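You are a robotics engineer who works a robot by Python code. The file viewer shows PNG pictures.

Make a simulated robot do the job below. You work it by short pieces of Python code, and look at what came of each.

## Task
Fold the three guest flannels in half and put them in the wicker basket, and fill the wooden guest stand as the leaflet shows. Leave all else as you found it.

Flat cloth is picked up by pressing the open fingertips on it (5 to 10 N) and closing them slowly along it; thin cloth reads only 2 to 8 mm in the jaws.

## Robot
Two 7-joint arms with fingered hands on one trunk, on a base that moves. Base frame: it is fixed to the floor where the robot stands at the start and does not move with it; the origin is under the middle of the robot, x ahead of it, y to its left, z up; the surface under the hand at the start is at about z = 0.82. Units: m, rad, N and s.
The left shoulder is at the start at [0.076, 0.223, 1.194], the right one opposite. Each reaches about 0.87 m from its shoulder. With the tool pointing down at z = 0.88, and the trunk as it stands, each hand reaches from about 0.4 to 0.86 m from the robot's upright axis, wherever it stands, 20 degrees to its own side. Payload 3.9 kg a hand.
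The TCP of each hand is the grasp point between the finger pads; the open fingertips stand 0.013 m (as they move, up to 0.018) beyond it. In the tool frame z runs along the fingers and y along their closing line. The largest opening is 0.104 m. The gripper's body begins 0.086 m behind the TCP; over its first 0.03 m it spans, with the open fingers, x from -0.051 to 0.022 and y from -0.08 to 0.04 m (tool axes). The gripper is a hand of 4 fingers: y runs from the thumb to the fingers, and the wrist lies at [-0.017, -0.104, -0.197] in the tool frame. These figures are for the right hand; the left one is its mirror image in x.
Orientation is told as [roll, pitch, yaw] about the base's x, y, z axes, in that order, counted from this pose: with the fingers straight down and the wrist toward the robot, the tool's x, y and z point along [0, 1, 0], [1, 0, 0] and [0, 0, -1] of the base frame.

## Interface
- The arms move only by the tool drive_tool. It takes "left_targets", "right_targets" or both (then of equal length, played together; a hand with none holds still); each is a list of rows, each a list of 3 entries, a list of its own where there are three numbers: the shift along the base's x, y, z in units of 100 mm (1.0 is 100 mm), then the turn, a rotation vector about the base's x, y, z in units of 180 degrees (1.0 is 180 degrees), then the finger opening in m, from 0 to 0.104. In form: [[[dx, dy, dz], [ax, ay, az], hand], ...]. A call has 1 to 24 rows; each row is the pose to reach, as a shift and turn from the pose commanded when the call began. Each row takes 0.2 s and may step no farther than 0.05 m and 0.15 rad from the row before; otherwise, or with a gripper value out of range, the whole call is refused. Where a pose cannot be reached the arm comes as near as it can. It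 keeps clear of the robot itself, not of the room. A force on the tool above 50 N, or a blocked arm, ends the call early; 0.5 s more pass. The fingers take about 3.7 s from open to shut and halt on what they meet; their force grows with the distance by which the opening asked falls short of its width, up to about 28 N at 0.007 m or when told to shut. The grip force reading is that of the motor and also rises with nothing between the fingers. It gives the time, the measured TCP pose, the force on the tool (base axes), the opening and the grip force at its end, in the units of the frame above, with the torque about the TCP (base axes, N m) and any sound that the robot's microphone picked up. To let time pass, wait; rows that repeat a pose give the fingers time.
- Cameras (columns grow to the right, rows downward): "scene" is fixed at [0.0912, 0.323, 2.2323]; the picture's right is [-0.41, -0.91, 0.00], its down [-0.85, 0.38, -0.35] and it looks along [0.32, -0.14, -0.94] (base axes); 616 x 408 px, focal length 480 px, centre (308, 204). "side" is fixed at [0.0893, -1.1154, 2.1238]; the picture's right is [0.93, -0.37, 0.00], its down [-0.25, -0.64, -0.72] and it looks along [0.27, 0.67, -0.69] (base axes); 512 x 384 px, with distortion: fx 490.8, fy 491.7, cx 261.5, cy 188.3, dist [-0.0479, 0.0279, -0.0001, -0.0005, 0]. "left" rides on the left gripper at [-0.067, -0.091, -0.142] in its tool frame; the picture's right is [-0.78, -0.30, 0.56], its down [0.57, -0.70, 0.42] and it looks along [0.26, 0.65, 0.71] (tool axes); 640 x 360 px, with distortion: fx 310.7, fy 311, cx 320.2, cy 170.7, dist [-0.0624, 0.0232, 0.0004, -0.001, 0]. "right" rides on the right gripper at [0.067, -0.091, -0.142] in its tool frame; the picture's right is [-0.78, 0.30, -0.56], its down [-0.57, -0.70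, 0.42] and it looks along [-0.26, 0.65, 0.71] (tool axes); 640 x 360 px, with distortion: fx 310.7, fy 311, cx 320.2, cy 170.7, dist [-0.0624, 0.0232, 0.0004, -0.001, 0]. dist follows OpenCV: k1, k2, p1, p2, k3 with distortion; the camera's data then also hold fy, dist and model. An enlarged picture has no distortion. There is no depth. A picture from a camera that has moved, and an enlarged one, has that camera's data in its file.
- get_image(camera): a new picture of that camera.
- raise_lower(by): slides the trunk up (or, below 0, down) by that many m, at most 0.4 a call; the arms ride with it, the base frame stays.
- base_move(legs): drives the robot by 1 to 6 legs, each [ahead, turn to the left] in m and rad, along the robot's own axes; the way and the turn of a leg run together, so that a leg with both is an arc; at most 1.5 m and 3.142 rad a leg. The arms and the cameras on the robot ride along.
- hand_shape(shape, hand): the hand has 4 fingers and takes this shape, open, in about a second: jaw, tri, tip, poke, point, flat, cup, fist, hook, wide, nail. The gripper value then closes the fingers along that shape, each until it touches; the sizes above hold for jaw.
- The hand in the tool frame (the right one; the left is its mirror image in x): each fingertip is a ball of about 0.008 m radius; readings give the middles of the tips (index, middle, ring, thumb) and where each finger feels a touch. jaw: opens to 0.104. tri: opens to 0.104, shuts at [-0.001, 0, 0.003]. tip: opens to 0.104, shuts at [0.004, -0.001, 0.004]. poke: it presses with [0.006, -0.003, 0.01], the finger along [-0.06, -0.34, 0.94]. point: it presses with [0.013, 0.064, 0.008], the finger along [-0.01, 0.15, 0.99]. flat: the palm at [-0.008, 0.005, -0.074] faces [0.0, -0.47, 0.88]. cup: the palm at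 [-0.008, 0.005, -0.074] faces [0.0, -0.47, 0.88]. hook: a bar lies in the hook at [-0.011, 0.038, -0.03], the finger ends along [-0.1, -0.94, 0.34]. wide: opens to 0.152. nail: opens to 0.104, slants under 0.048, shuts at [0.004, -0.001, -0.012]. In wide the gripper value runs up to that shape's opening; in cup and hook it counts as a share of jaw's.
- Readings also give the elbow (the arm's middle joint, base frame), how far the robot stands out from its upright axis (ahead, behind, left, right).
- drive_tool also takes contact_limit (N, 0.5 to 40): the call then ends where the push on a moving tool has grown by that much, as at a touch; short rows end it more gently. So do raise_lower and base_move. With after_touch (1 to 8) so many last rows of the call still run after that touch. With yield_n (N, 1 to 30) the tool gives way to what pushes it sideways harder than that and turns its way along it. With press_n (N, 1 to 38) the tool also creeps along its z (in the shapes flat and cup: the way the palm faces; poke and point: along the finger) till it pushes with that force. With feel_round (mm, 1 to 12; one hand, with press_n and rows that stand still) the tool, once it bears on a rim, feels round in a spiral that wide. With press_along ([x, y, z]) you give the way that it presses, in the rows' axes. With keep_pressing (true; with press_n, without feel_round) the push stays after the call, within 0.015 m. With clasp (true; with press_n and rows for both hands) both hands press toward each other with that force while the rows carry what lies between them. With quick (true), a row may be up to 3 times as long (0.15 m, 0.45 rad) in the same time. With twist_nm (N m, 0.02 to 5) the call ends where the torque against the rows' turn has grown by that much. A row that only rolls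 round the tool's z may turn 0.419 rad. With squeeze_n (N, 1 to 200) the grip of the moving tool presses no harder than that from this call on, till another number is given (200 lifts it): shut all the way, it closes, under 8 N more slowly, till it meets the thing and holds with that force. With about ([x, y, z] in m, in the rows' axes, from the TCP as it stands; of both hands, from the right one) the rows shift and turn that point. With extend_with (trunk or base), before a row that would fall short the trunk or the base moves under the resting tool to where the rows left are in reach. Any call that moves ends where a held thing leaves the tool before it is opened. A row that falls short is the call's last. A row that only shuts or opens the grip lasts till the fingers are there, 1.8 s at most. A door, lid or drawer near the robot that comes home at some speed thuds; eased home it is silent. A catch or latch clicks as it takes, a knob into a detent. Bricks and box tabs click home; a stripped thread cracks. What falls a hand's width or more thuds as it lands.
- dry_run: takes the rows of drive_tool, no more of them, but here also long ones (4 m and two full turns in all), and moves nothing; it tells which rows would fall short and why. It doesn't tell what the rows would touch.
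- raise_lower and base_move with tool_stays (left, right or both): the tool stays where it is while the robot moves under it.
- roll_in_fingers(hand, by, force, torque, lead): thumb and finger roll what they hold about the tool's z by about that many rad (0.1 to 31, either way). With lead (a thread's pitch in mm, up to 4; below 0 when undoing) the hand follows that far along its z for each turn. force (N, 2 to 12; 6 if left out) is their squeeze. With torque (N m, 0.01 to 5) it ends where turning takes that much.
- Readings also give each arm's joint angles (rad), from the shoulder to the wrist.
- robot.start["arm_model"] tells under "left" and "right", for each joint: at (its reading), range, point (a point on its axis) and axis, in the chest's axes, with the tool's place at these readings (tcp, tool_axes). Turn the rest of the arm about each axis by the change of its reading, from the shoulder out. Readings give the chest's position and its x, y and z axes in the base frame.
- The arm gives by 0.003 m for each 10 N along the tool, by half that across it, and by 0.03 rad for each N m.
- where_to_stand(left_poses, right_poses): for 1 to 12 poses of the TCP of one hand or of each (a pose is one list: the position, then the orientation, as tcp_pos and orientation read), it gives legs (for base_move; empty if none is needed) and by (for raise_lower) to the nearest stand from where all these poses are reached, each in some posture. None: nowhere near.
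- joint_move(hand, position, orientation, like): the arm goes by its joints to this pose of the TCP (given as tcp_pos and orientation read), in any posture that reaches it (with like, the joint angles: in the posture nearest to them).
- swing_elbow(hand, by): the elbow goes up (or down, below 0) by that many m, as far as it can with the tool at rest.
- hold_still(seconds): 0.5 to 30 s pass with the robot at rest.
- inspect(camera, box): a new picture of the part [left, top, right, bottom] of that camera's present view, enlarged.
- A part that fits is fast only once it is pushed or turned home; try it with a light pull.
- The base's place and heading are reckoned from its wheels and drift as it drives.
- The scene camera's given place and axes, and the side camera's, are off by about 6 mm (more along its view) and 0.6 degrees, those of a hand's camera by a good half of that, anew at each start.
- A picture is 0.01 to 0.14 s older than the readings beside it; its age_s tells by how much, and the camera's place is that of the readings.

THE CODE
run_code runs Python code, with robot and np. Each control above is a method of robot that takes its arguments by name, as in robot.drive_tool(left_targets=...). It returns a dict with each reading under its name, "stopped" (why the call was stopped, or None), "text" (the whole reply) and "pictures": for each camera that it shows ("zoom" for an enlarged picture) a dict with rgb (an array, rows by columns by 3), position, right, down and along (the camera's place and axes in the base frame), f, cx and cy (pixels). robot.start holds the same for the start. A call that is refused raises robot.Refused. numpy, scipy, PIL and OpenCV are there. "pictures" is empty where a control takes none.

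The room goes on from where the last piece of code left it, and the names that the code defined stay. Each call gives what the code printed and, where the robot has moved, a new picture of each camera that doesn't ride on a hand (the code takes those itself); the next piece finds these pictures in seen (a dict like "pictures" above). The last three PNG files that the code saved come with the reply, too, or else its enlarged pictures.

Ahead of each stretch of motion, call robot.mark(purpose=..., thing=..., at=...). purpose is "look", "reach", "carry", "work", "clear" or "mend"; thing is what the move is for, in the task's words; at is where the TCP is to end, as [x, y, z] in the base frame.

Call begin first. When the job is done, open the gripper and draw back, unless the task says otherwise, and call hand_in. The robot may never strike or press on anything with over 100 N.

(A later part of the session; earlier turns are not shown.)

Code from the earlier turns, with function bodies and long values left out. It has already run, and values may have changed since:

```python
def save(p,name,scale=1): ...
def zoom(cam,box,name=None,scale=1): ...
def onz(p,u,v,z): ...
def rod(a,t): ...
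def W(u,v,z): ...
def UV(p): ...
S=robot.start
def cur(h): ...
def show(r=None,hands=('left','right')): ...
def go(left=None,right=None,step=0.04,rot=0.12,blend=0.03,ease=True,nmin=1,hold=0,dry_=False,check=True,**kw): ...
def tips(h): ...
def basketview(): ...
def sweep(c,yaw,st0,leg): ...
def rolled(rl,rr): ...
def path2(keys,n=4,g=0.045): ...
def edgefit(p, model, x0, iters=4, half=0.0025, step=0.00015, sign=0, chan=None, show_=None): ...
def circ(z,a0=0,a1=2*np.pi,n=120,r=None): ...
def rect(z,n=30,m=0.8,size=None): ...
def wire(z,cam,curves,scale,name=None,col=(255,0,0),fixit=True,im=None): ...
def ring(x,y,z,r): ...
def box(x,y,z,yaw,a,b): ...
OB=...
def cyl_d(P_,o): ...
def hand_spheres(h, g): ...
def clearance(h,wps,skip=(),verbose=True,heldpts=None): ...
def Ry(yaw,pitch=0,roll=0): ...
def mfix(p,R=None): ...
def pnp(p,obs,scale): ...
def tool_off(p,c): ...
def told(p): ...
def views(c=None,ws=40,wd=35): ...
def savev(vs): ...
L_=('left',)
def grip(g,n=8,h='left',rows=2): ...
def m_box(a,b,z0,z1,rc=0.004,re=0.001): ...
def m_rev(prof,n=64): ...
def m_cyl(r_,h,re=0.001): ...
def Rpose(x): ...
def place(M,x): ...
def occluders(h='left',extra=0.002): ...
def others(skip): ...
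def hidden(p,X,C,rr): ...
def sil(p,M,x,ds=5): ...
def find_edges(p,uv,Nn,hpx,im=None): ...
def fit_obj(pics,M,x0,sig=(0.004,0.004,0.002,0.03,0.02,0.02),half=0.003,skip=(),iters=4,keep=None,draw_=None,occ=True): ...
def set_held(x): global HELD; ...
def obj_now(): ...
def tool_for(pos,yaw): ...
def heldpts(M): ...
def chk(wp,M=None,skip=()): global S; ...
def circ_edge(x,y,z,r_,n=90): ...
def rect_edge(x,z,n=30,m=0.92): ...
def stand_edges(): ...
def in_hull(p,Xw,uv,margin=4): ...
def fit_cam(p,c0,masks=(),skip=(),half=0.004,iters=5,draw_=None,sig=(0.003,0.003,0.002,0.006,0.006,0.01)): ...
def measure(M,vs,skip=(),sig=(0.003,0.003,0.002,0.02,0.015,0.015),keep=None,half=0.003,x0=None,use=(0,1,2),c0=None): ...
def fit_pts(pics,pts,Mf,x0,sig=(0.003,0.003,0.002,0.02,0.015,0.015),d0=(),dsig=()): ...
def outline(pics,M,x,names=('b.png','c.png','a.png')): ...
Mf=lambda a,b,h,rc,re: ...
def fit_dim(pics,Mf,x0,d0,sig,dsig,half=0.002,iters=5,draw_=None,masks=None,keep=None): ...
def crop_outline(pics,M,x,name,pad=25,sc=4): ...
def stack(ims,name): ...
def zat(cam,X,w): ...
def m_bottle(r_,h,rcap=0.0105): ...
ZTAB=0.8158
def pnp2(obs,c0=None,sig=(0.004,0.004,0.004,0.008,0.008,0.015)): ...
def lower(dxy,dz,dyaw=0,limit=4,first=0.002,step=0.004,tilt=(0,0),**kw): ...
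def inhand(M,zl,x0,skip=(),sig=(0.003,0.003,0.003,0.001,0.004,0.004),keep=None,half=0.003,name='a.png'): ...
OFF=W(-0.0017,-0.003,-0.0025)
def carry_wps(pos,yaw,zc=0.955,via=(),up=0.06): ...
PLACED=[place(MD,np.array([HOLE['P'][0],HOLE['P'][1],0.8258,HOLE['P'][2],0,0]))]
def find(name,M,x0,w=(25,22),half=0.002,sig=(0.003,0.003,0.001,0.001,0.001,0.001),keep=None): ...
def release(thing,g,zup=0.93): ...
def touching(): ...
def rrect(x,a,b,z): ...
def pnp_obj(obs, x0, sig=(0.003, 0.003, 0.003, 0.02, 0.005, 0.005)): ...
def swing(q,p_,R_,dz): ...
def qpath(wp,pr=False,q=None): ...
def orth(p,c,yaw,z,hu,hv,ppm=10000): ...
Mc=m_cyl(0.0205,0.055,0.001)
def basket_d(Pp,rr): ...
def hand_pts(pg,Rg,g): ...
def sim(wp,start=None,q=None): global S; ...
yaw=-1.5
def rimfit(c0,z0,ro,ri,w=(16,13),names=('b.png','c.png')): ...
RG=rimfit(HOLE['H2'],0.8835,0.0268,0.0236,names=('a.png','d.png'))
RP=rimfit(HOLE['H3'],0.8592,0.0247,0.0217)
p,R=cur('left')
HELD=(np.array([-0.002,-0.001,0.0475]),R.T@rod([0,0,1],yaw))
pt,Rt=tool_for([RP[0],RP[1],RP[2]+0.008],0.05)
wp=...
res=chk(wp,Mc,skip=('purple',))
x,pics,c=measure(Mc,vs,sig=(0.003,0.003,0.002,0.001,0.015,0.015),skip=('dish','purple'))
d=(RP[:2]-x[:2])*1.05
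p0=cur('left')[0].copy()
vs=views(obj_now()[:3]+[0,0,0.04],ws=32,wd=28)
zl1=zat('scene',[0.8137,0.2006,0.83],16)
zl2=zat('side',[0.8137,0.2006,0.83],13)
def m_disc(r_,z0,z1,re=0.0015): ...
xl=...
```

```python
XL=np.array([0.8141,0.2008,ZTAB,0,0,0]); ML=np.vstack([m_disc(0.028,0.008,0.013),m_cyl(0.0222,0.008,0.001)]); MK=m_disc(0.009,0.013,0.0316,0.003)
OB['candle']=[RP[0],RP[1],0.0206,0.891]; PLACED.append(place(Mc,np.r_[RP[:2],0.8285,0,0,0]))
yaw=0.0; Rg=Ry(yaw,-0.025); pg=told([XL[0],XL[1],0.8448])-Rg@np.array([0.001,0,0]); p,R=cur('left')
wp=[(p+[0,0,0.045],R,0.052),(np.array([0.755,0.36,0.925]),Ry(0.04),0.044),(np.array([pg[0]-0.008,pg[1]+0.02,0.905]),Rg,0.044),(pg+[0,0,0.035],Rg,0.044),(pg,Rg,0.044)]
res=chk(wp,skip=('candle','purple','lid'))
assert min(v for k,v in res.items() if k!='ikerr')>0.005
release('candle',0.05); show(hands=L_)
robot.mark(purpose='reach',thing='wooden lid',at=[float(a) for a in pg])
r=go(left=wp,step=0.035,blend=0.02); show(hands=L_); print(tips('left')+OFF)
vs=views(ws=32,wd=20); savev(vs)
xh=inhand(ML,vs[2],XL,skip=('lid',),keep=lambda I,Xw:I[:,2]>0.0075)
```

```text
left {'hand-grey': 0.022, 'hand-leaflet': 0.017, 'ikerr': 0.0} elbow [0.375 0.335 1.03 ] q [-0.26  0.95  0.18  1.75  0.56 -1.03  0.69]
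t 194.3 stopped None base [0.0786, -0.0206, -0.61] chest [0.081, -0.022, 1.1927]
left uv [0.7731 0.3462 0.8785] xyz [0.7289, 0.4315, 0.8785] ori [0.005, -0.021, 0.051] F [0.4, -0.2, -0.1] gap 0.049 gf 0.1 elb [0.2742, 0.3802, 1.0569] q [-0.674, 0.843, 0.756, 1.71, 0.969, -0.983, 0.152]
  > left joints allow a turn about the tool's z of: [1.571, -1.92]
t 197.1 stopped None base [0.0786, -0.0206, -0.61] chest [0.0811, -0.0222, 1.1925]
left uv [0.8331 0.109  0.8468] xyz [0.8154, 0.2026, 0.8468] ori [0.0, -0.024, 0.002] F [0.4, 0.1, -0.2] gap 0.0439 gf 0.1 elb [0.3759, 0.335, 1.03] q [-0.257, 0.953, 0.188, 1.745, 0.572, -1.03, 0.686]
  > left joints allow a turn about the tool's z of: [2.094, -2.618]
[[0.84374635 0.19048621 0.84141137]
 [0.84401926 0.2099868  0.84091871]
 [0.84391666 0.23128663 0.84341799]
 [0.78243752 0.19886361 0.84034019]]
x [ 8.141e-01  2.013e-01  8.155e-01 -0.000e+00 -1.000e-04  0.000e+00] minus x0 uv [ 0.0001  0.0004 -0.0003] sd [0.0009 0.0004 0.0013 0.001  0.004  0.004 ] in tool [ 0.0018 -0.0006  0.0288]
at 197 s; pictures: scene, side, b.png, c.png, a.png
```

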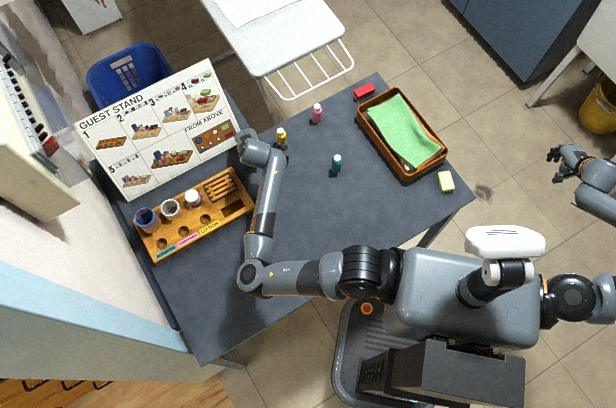

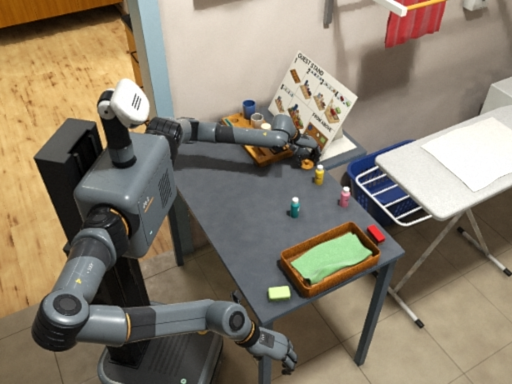

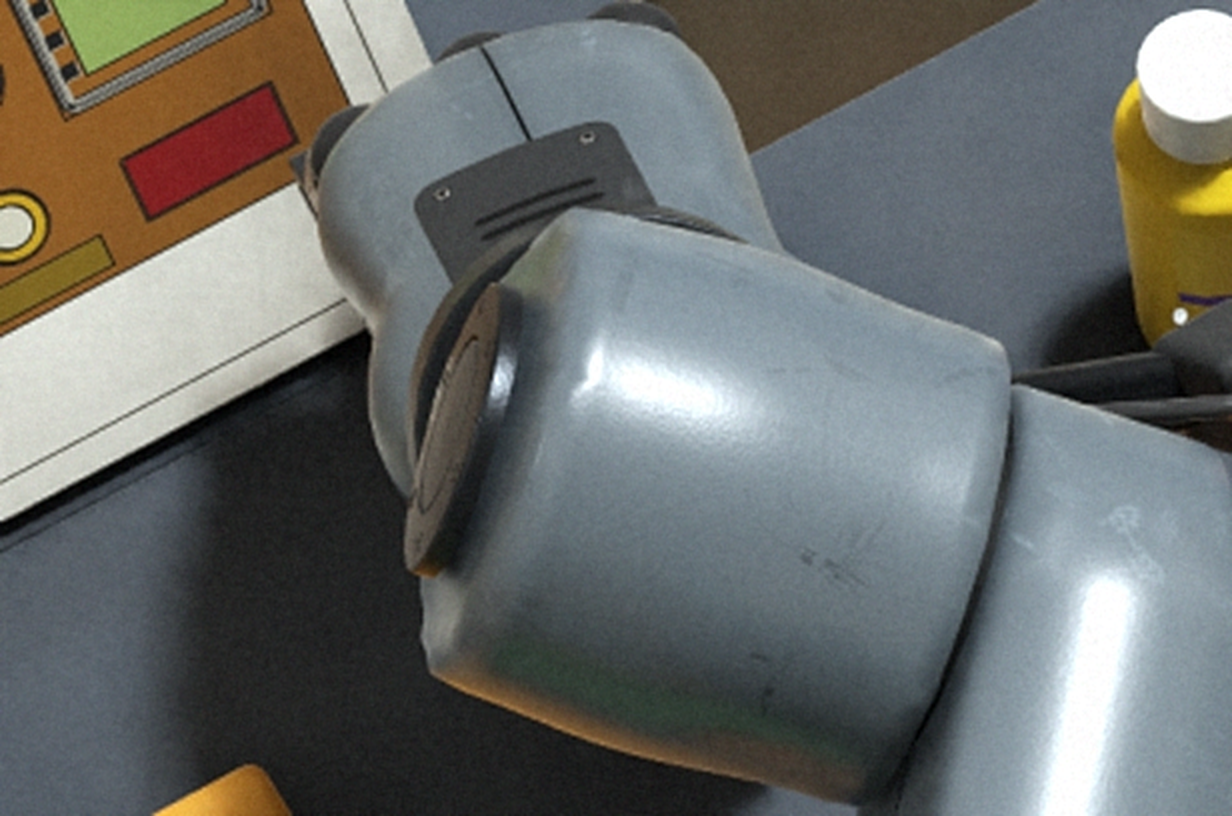

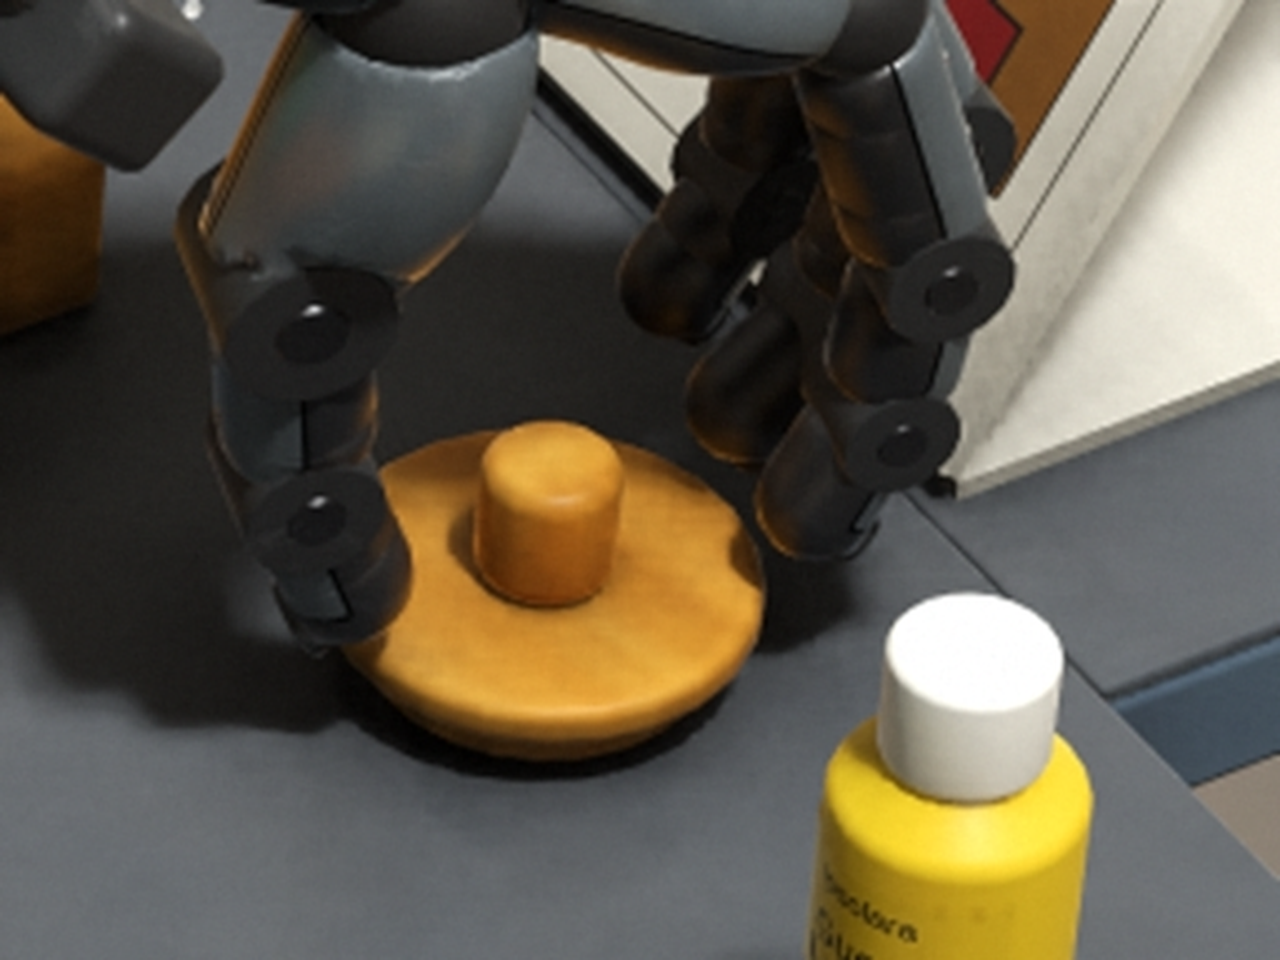

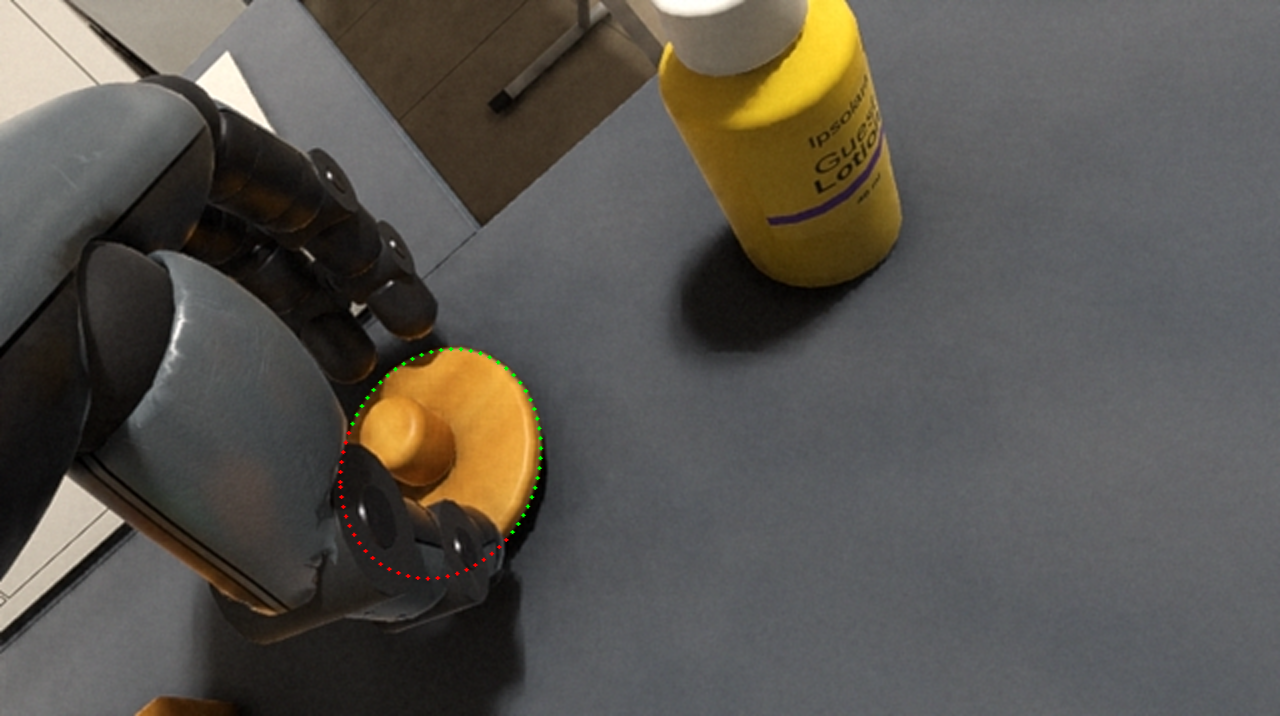

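```python
r=grip(0.002,8,rows=3); show(hands=L_); print(S['left_fingertips'],touching())
vs=views(ws=32,wd=20); savev(vs)
xh=inhand(ML,vs[2],xh,skip=('lid',),keep=lambda I,Xw:I[:,2]>0.0075)
```

```text
t 199.5 stopped None base [0.0786, -0.0206, -0.61] chest [0.081, -0.0223, 1.1924]
left uv [0.8329 0.1091 0.8469] xyz [0.8152, 0.2027, 0.8469] ori [0.0, -0.024, 0.002] F [0.0, 0.1, -0.1] gap 0.0085 gf 5.1 elb [0.3759, 0.335, 1.03] q [-0.257, 0.953, 0.19, 1.745, 0.572, -1.03, 0.686]
  > left_touch: [[-0.0016, 0.0035, 0.0032], [0.0077, 0.0064, 0.0034], -, [0.0003, -0.0103, 0.0029]]
  > left joints allow a turn about the tool's z of: [2.094, -2.618]
[[-0.0062, 0.0067, 0.0032], [0.0117, 0.0112, 0.0045], [0.0305, 0.0031, 0.0013], [0.0, -0.016, 0.0034]] 3
x [ 8.132e-01  2.013e-01  8.150e-01 -0.000e+00 -1.000e-04 -1.000e-04] minus x0 uv [-0.0009  0.0002 -0.0005] sd [0.0009 0.0005 0.0019 0.001  0.004  0.004 ] in tool [ 0.0018 -0.0013  0.0294]
at 200 s; pictures: scene, side, b.png, c.png, a.png
```

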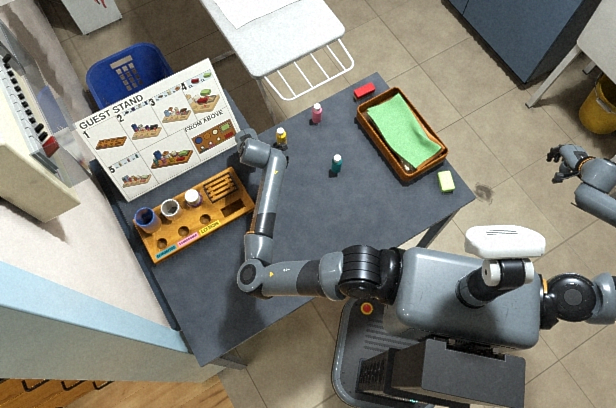

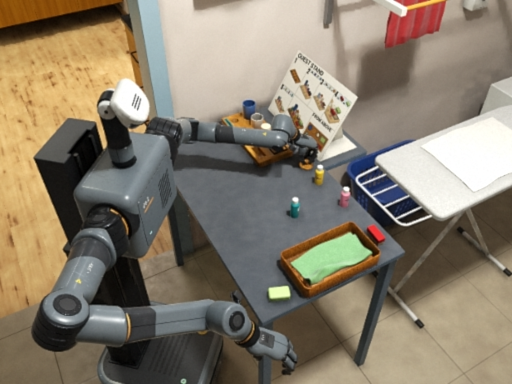

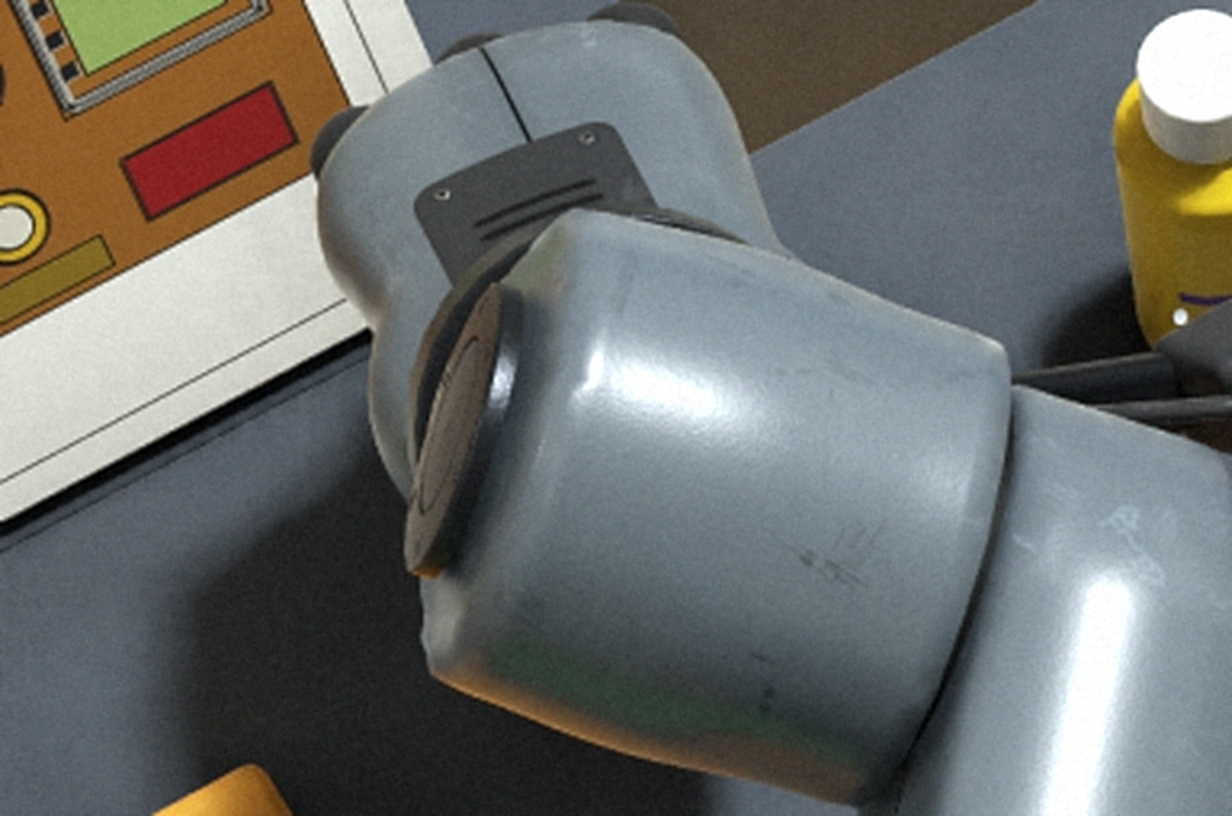

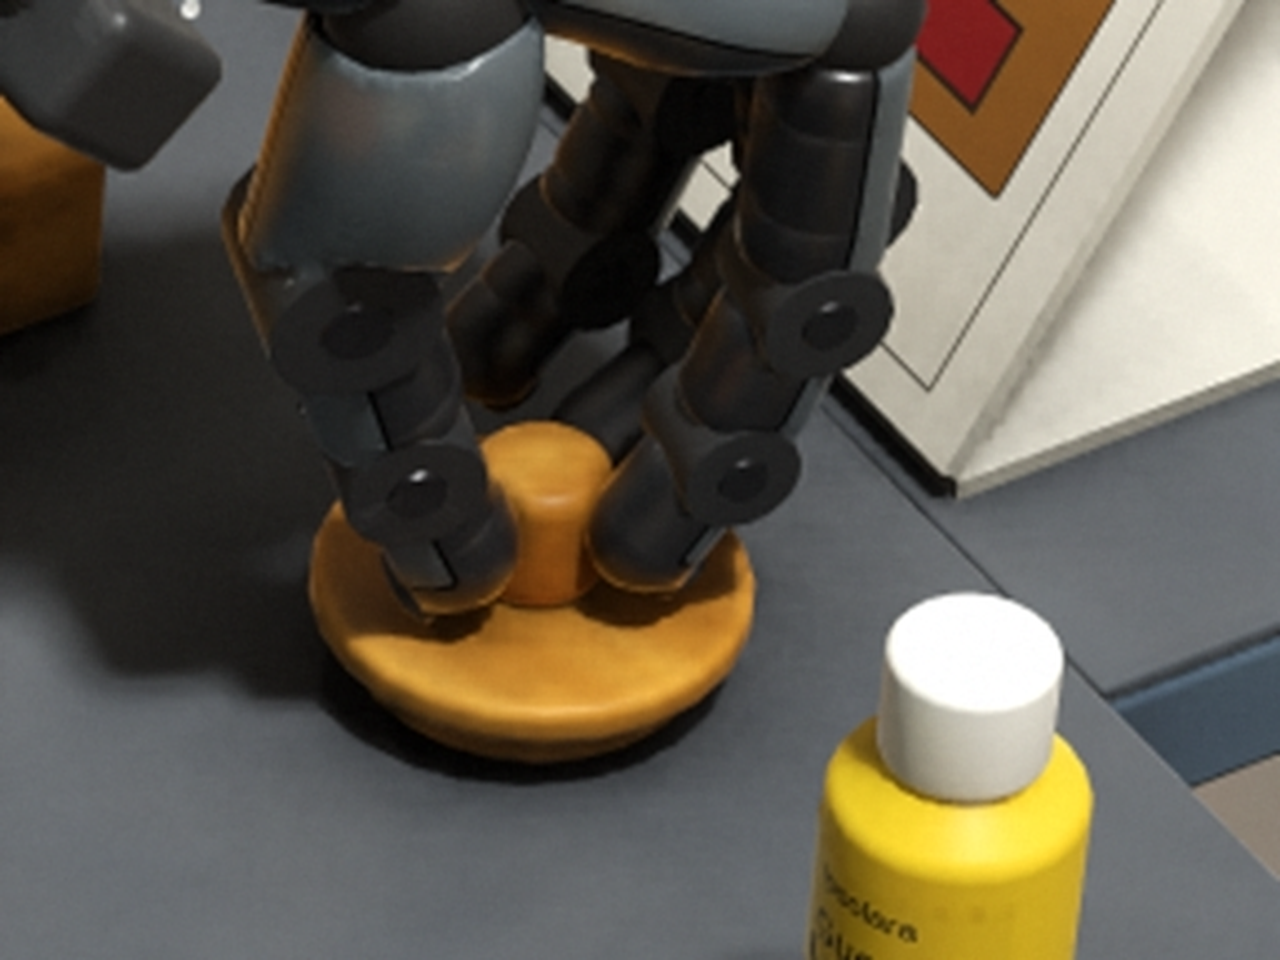

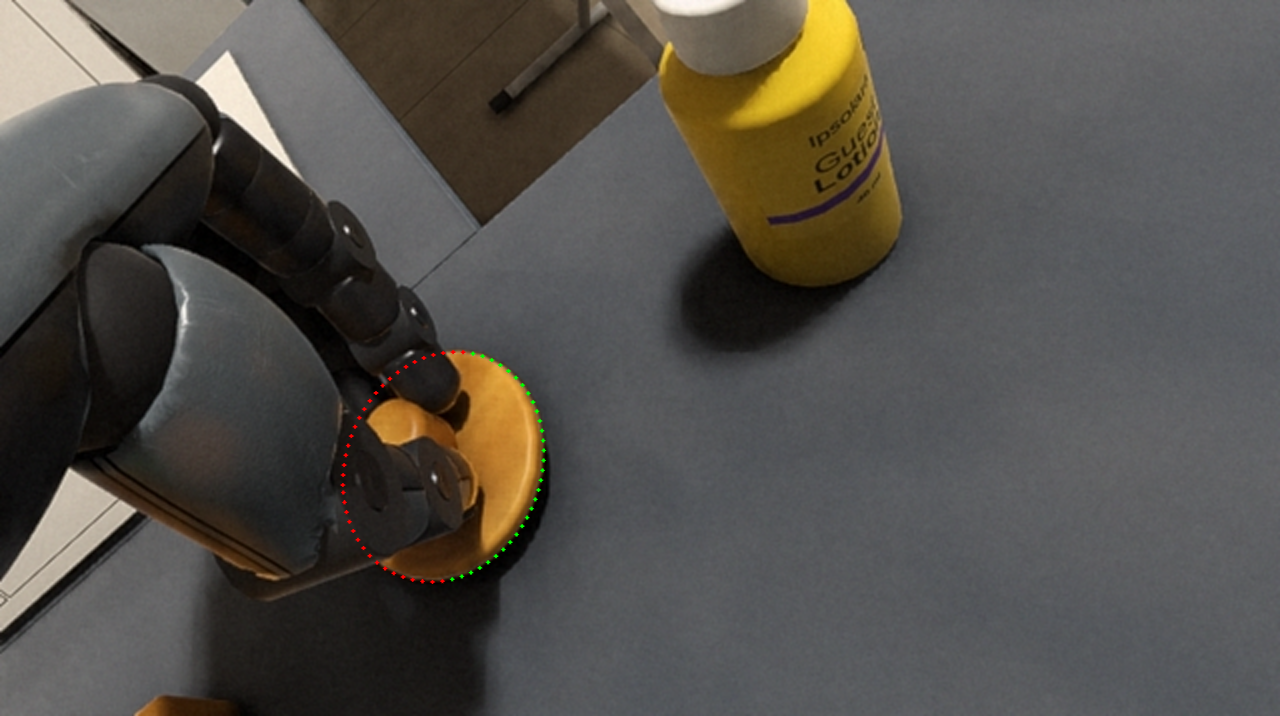

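```python
p,R=cur('left'); HELD=(np.array([0.0015,-0.0012,0.0288]),R.T@rod([0,0,1],yaw)); del OB['lid']
pt,Rt=tool_for([RG[0],RG[1],RG[2]+0.006],-0.02); print(pt)
wp=[(p+[-0.003,0.003,0.05],R),(np.array([0.78,0.29,0.945]),R),(pt+[0.005,-0.04,0.03],Rt),(pt+[0,0,0.02],Rt),(pt,Rt)]
res=chk(wp,ML,skip=('grey',)); assert min(v for k,v in res.items() if k!='ikerr')>0.008
robot.mark(purpose='carry',thing='wooden lid',at=[float(pt[0]),float(pt[1]),float(pt[2]-0.014)])
r=go(left=wp,step=0.04,blend=0.02); show(hands=L_); print(S['left_fingertips'])
vs=views(obj_now()[:3]+[0,0,0.005],ws=32,wd=20)
x,pics,c=measure(ML,vs,sig=(0.003,0.003,0.002,0.001,0.03,0.03),skip=('dish','grey'))
print('to jar uv',UV(np.r_[RG[:2]-x[:2],0]))
```

```text
[0.72034797 0.50241503 0.92074402]
left {'hand-blue': 0.008, 'held-blue': 0.017, 'held-candle': 0.025, 'ikerr': 0.0} elbow [0.284 0.389 1.076] q [-0.69  0.91  0.94  1.53  1.21 -1.07 -0.16]
t 202.3 stopped None base [0.0786, -0.0206, -0.61] chest [0.0812, -0.0221, 1.1923]
left uv [0.7731 0.4179 0.921 ] xyz [0.7208, 0.5027, 0.921] ori [0.003, -0.022, -0.019] F [0.1, 0.3, 0.0] gap 0.0075 gf 5.7 elb [0.2882, 0.388, 1.0741] q [-0.665, 0.915, 0.946, 1.518, 1.197, -1.089, -0.173]
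  > left_touch: [[-0.0013, 0.0041, 0.0041], [0.0076, 0.0059, 0.0047], -, [0.0017, -0.0099, 0.0032]]
  > left joints allow a turn about the tool's z of: [1.047, -2.269]
[[-0.0062, 0.0067, 0.0032], [0.0113, 0.0111, 0.0054], [0.0305, 0.0031, 0.0013], [0.0, -0.016, 0.0034]]
cam [ 0.3 -4.1 -2.5] [-0.12 -0.09  0.43] (138, 0.01) tool off [-0.0004 -0.0037 -0.0025]
obj [ 0.7198  0.5007  0.8893 -0.0209 -0.      0.0164] minus expected uv [ 0.0008 -0.0005 -0.0004] [ 0.     -0.0031  0.0145] sd [0.0004 0.0005 0.0004 0.001  0.0224 0.0176]
to jar uv [-0.0013  0.0002  0.    ]
at 202 s; pictures: scene, side, b.png, c.png, a.png
```

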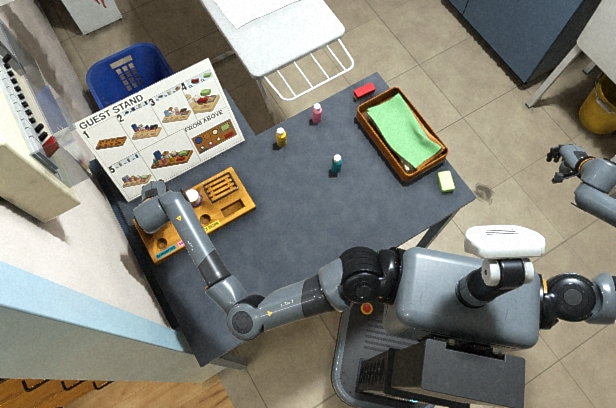

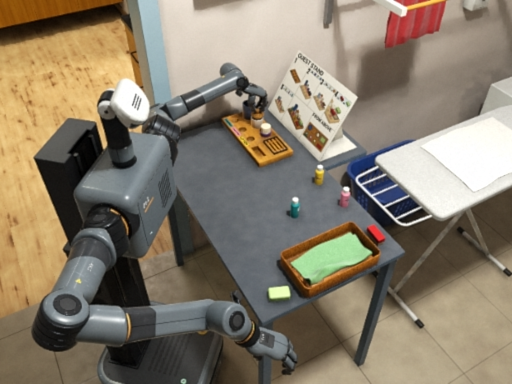

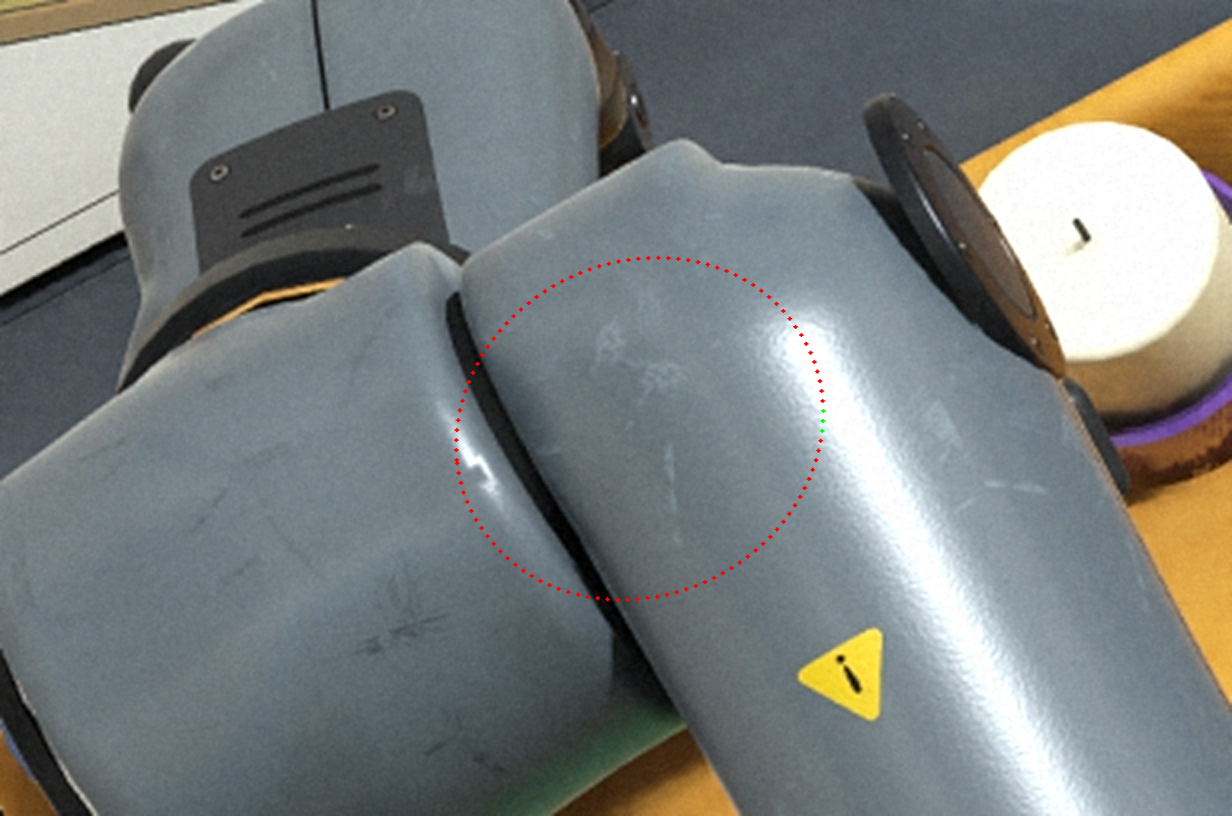

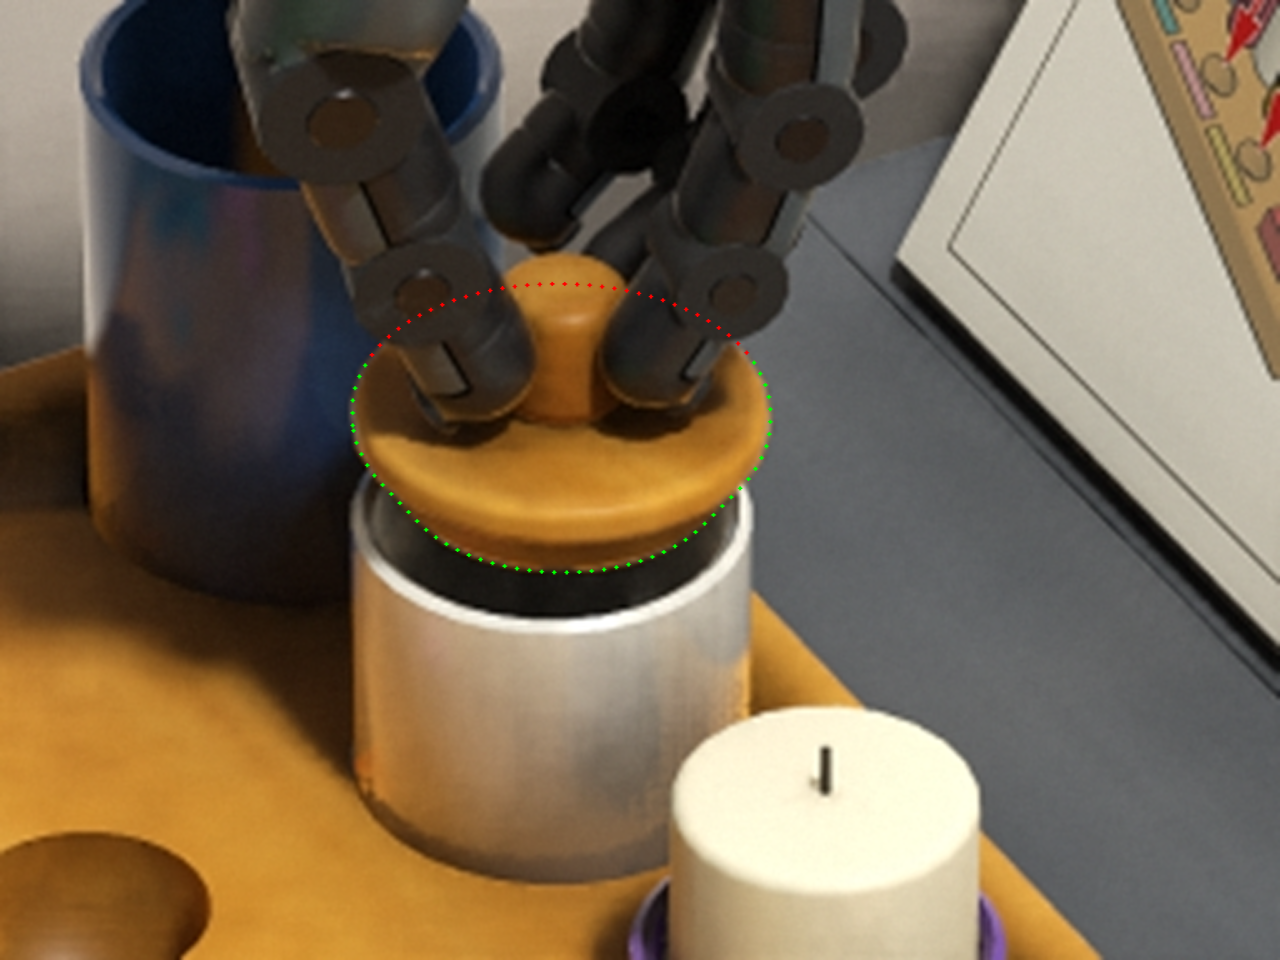

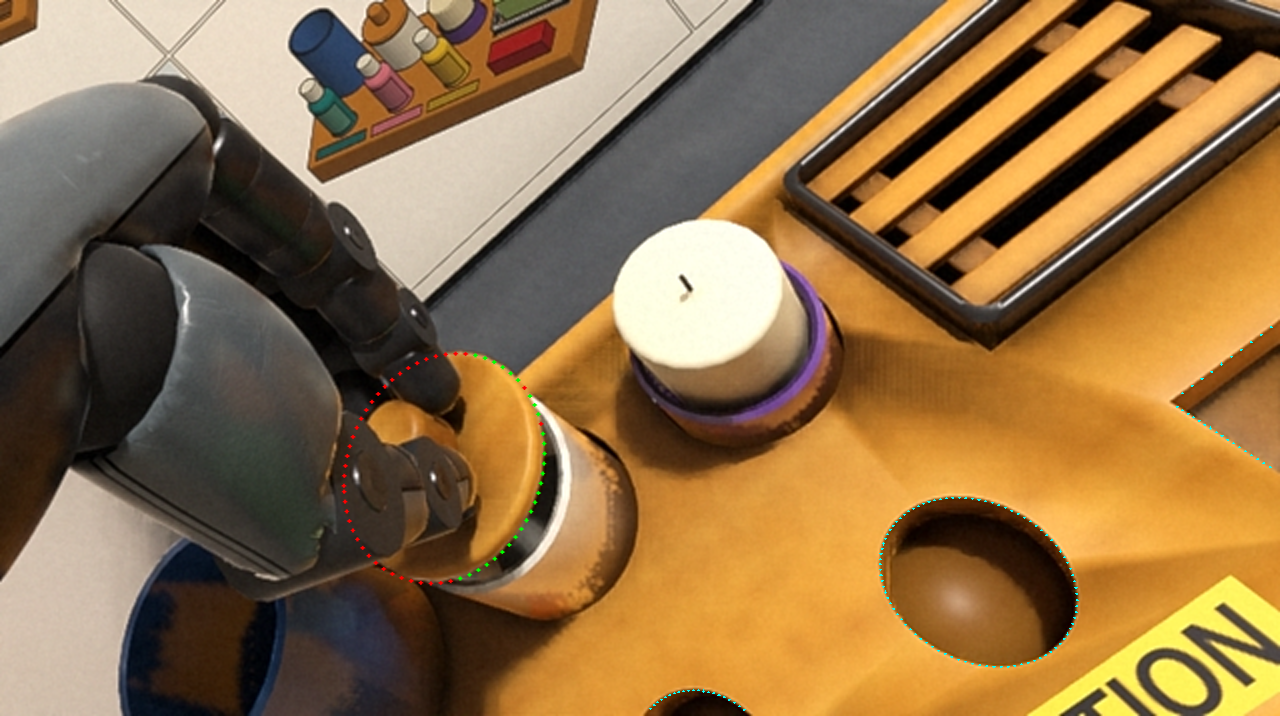

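```python
set_held(x); print(HELD[0].round(4))
d=(RG[:2]-x[:2])*1.1; p0=cur('left')[0].copy()
r=lower(d,0.017,limit=3,first=0.002,step=0.004)
print('moved uv',UV(cur('left')[0]-p0),'obj',obj_now().round(4))
vs=views(obj_now()[:3]+[0,0,0.01],ws=32,wd=20); save(vs[1],'a.png',2.5)
cb=W(0.839,-0.329,0.835); zb1=zat('scene',cb,30); zb2=zat('side',cb,26); save(zb1,'b.png',2); save(zb2,'c.png',2.5)
```

```text
[ 0.0011 -0.0003  0.0292]
went down 0.0095
t 204.1 stopped stopped in row 6 (left hand): the force on the tool changed by as much as was asked; the commanded pose now lies on the row's line, as far along as the tool got base [0.0786, -0.0206, -0.61] chest [0.081, -0.022, 1.1937]
left uv [0.7716 0.418  0.9115] xyz [0.7193, 0.5027, 0.9115] ori [0.005, -0.021, -0.019] F [0.5, 0.4, 0.4] gap 0.0078 gf 6.5 elb [0.286, 0.388, 1.0739] q [-0.67, 0.908, 0.925, 1.513, 1.197, -1.065, -0.176]
  > left_touch: [[-0.0025, 0.0047, 0.0039], [0.008, 0.0061, 0.004], -, [0.0011, -0.0103, 0.0031]]
  > left joints allow a turn about the tool's z of: [1.047, -2.269]
  > stopped in row 6 (left hand): the force on the tool changed by as much as was asked; the commanded pose now lies on the row's line, as far along as the tool got
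moved uv [-0.0015  0.0002 -0.0095] obj [ 0.7183  0.5008  0.8798 -0.0209  0.002   0.0174]
at 204 s; pictures: scene, side, a.png, b.png, c.png
```

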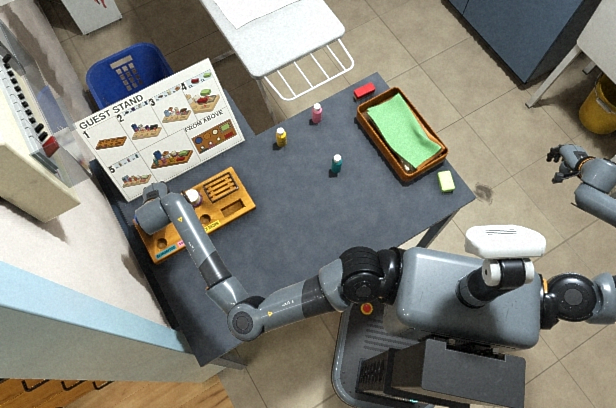

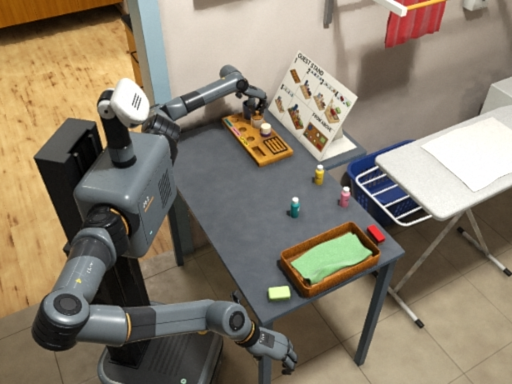

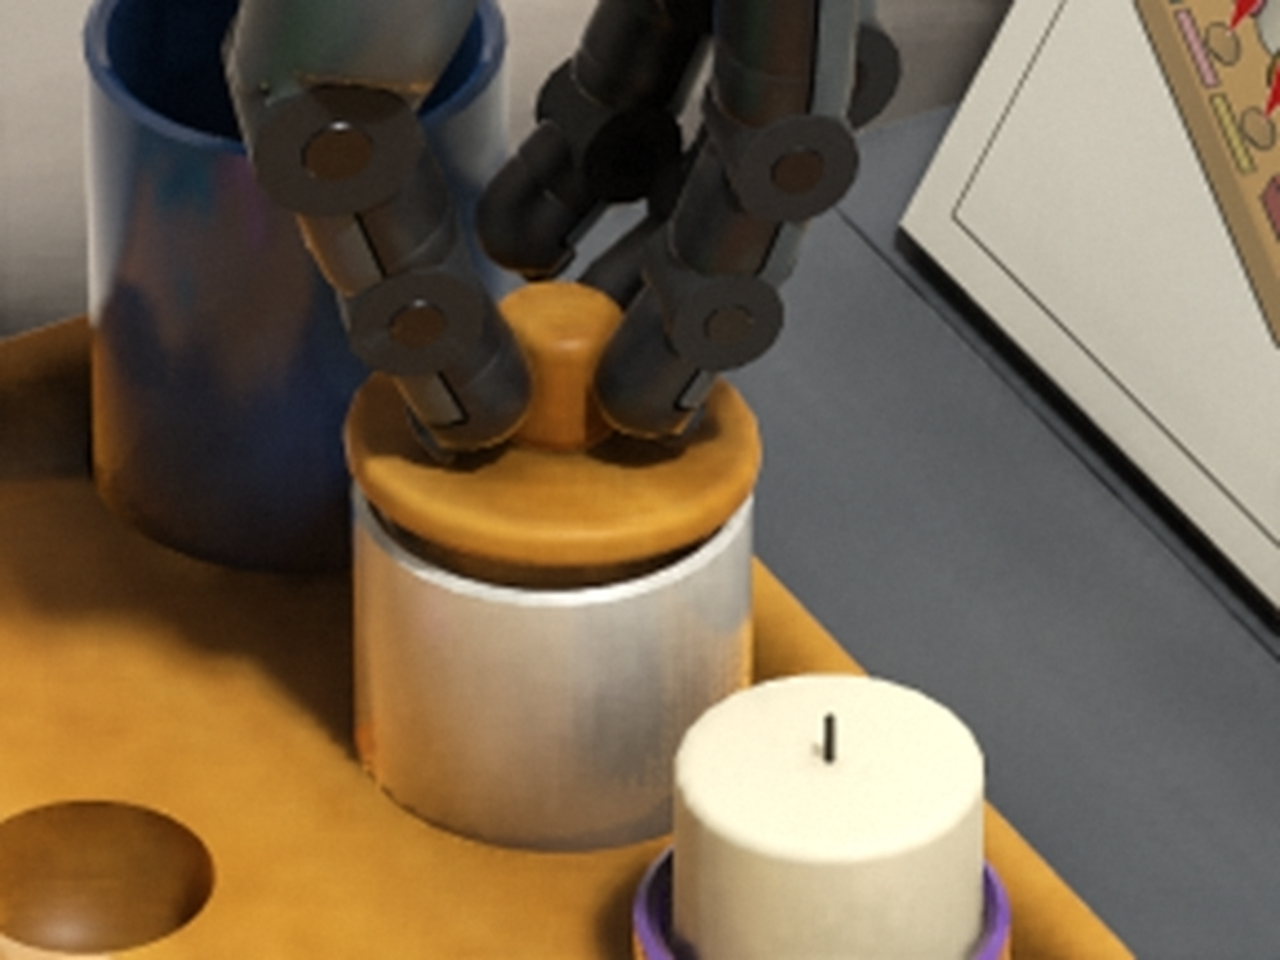

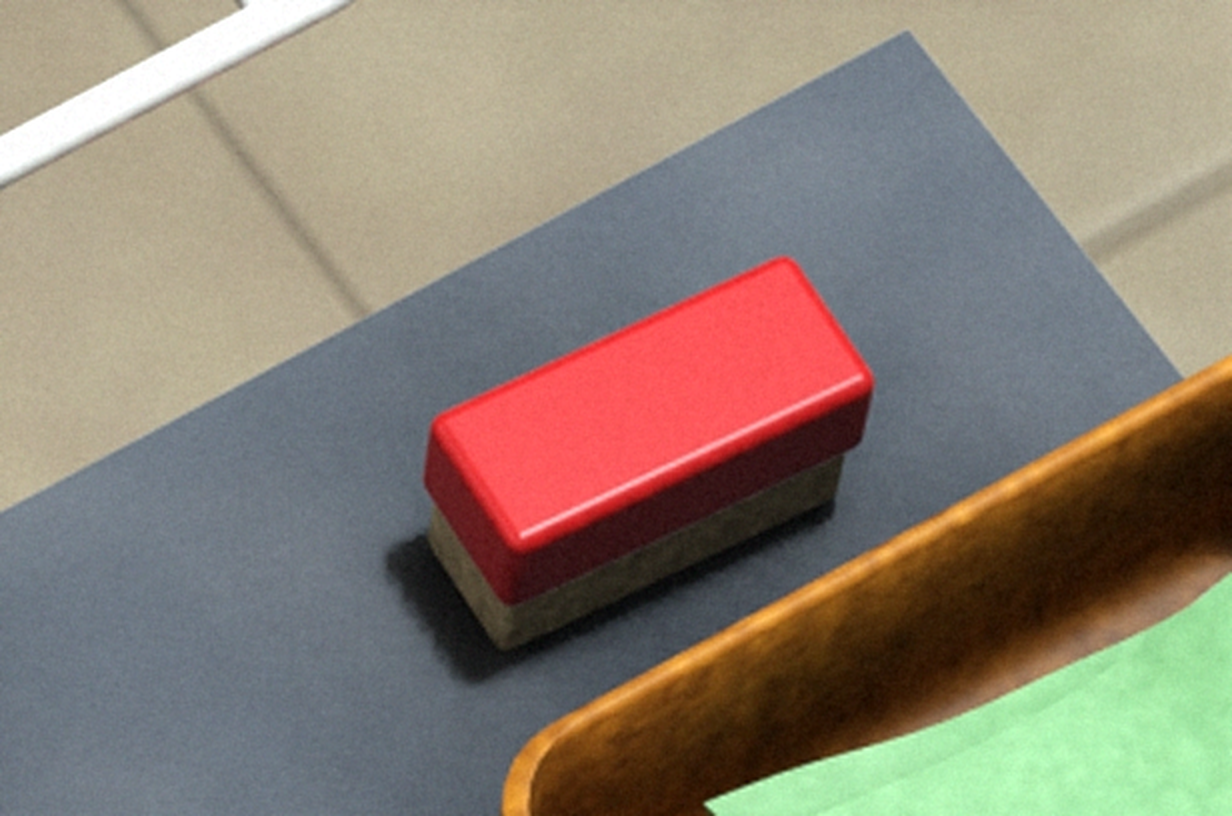

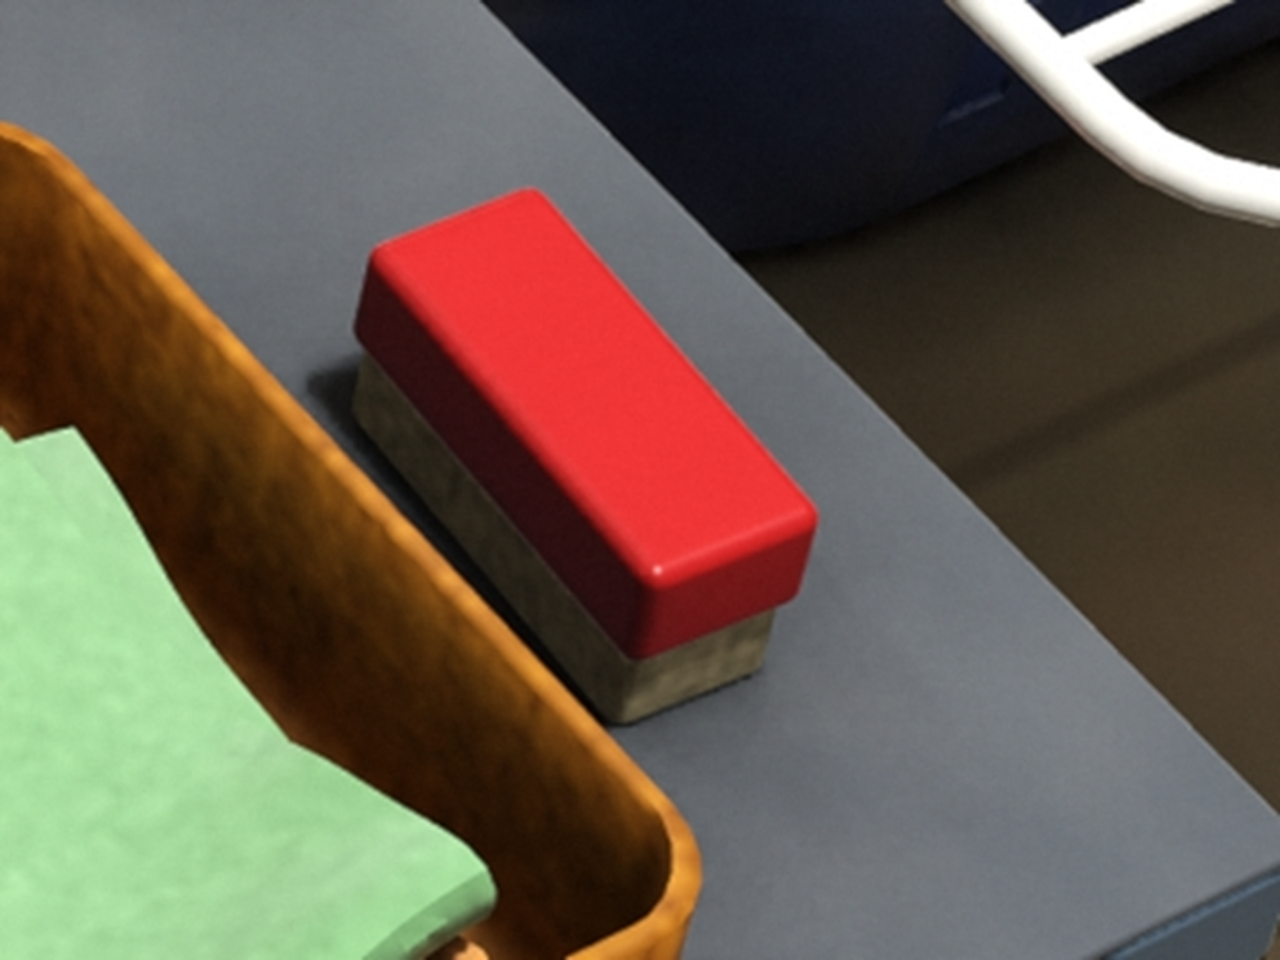

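```python
print(S['text'])
ML=np.vstack([m_disc(0.028,0.0088,0.013),m_cyl(0.0222,0.009,0.001)])
z1=zoom('left',[290,130,440,290]); save(z1,'d.png',1.6)
x,pics,c=measure(m_disc(0.028,0.0088,0.013),vs,sig=(0.003,0.003,0.002,0.001,0.03,0.03),skip=('dish','grey'),use=(1,2))
print('to jar uv',UV(np.r_[RG[:2]-x[:2],0]))
an=np.linspace(0,2*np.pi,90); cir=lambda c_,r_:np.array(c_)+r_*np.c_[np.cos(an),np.sin(an),0*an]
wire(pics[2],None,[cir(RG[:3],0.027),cir(RG[:3],0.0238)],2,'a.png',fixit=False)
wire(pics[1],None,[cir(RG[:3],0.027),cir(RG[:3],0.0238)],2.5,'c.png',fixit=False); save(z1,'d.png',1.6)
```

```text
time: 204.1
left_tcp_pos: [0.7193, 0.5027, 0.9115]
left_orientation: [0.005, -0.021, -0.019]
left_contact_force: [0.5, 0.4, 0.4]
left_moment: [-0.04, 0.06, -0.04]
left_finger_gap: 0.0078
left_gripper_force: 6.5
left_shape: jaw
left_fingertips: [[-0.0062, 0.0067, 0.0032], [0.0113, 0.0111, 0.0054], [0.0305, 0.0031, 0.0013], [0.0, -0.016, 0.0034]]
left_touch: [[-0.0025, 0.0047, 0.0039], [0.008, 0.0061, 0.004], -, [0.0011, -0.0103, 0.0031]]
left_joint angles: [-0.67, 0.908, 0.925, 1.513, 1.197, -1.065, -0.176]
left_elbow: [0.286, 0.388, 1.0739]
right_tcp_pos: [0.3425, -0.573, 0.9591]
right_orientation: [0.002, 0.002, -0.515]
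right_contact_force: [-0.1, -0.1, -0.2]
right_moment: [0.02, -0.01, 0.0]
right_finger_gap: 0.0493
right_gripper_force: 0.1
right_shape: jaw
right_fingertips: [[0.0093, 0.0332, 0.0037], [-0.0114, 0.0316, 0.0038], [-0.0327, 0.0324, 0.0], [0.0002, -0.0341, 0.0031]]
right_joint angles: [1.787, 1.754, -2.19, 2.281, 0.848, -0.618, 1.161]
right_elbow: [-0.077, -0.508, 1.297]
left joints allow a turn about the tool's z of: [1.047, -2.269]
trunk travel left (down, up): [-0.647, 0.293]
robot x, y, heading: [0.0786, -0.0206, -0.61]
stands out: [0.6, 0.24, 0.85, 0.57]
chest position: [0.081, -0.022, 1.1937]
chest axes: [[0.8181, -0.5751, 0.0], [0.5751, 0.8181, 0.0], [0.0, 0.0, 1.0]]
stopped in row 6 (left hand): the force on the tool changed by as much as was asked; the commanded pose now lies on the row's line, as far along as the tool got
cam [ 0.6 -4.  -2.6] [-0.18 -0.08  0.45] (142, 0.0) tool off [-0.0002 -0.0037 -0.0026]
obj [ 0.7184  0.5019  0.8775 -0.0209  0.0361 -0.0031] minus expected uv [ 0.0003  0.0012 -0.0024] [ 0.      0.0341 -0.0205] sd [0.0003 0.0004 0.0006 0.001  0.021  0.0157]
to jar uv [-0.     -0.0012  0.    ]
at 204 s; pictures: a.png, c.png, d.png
```

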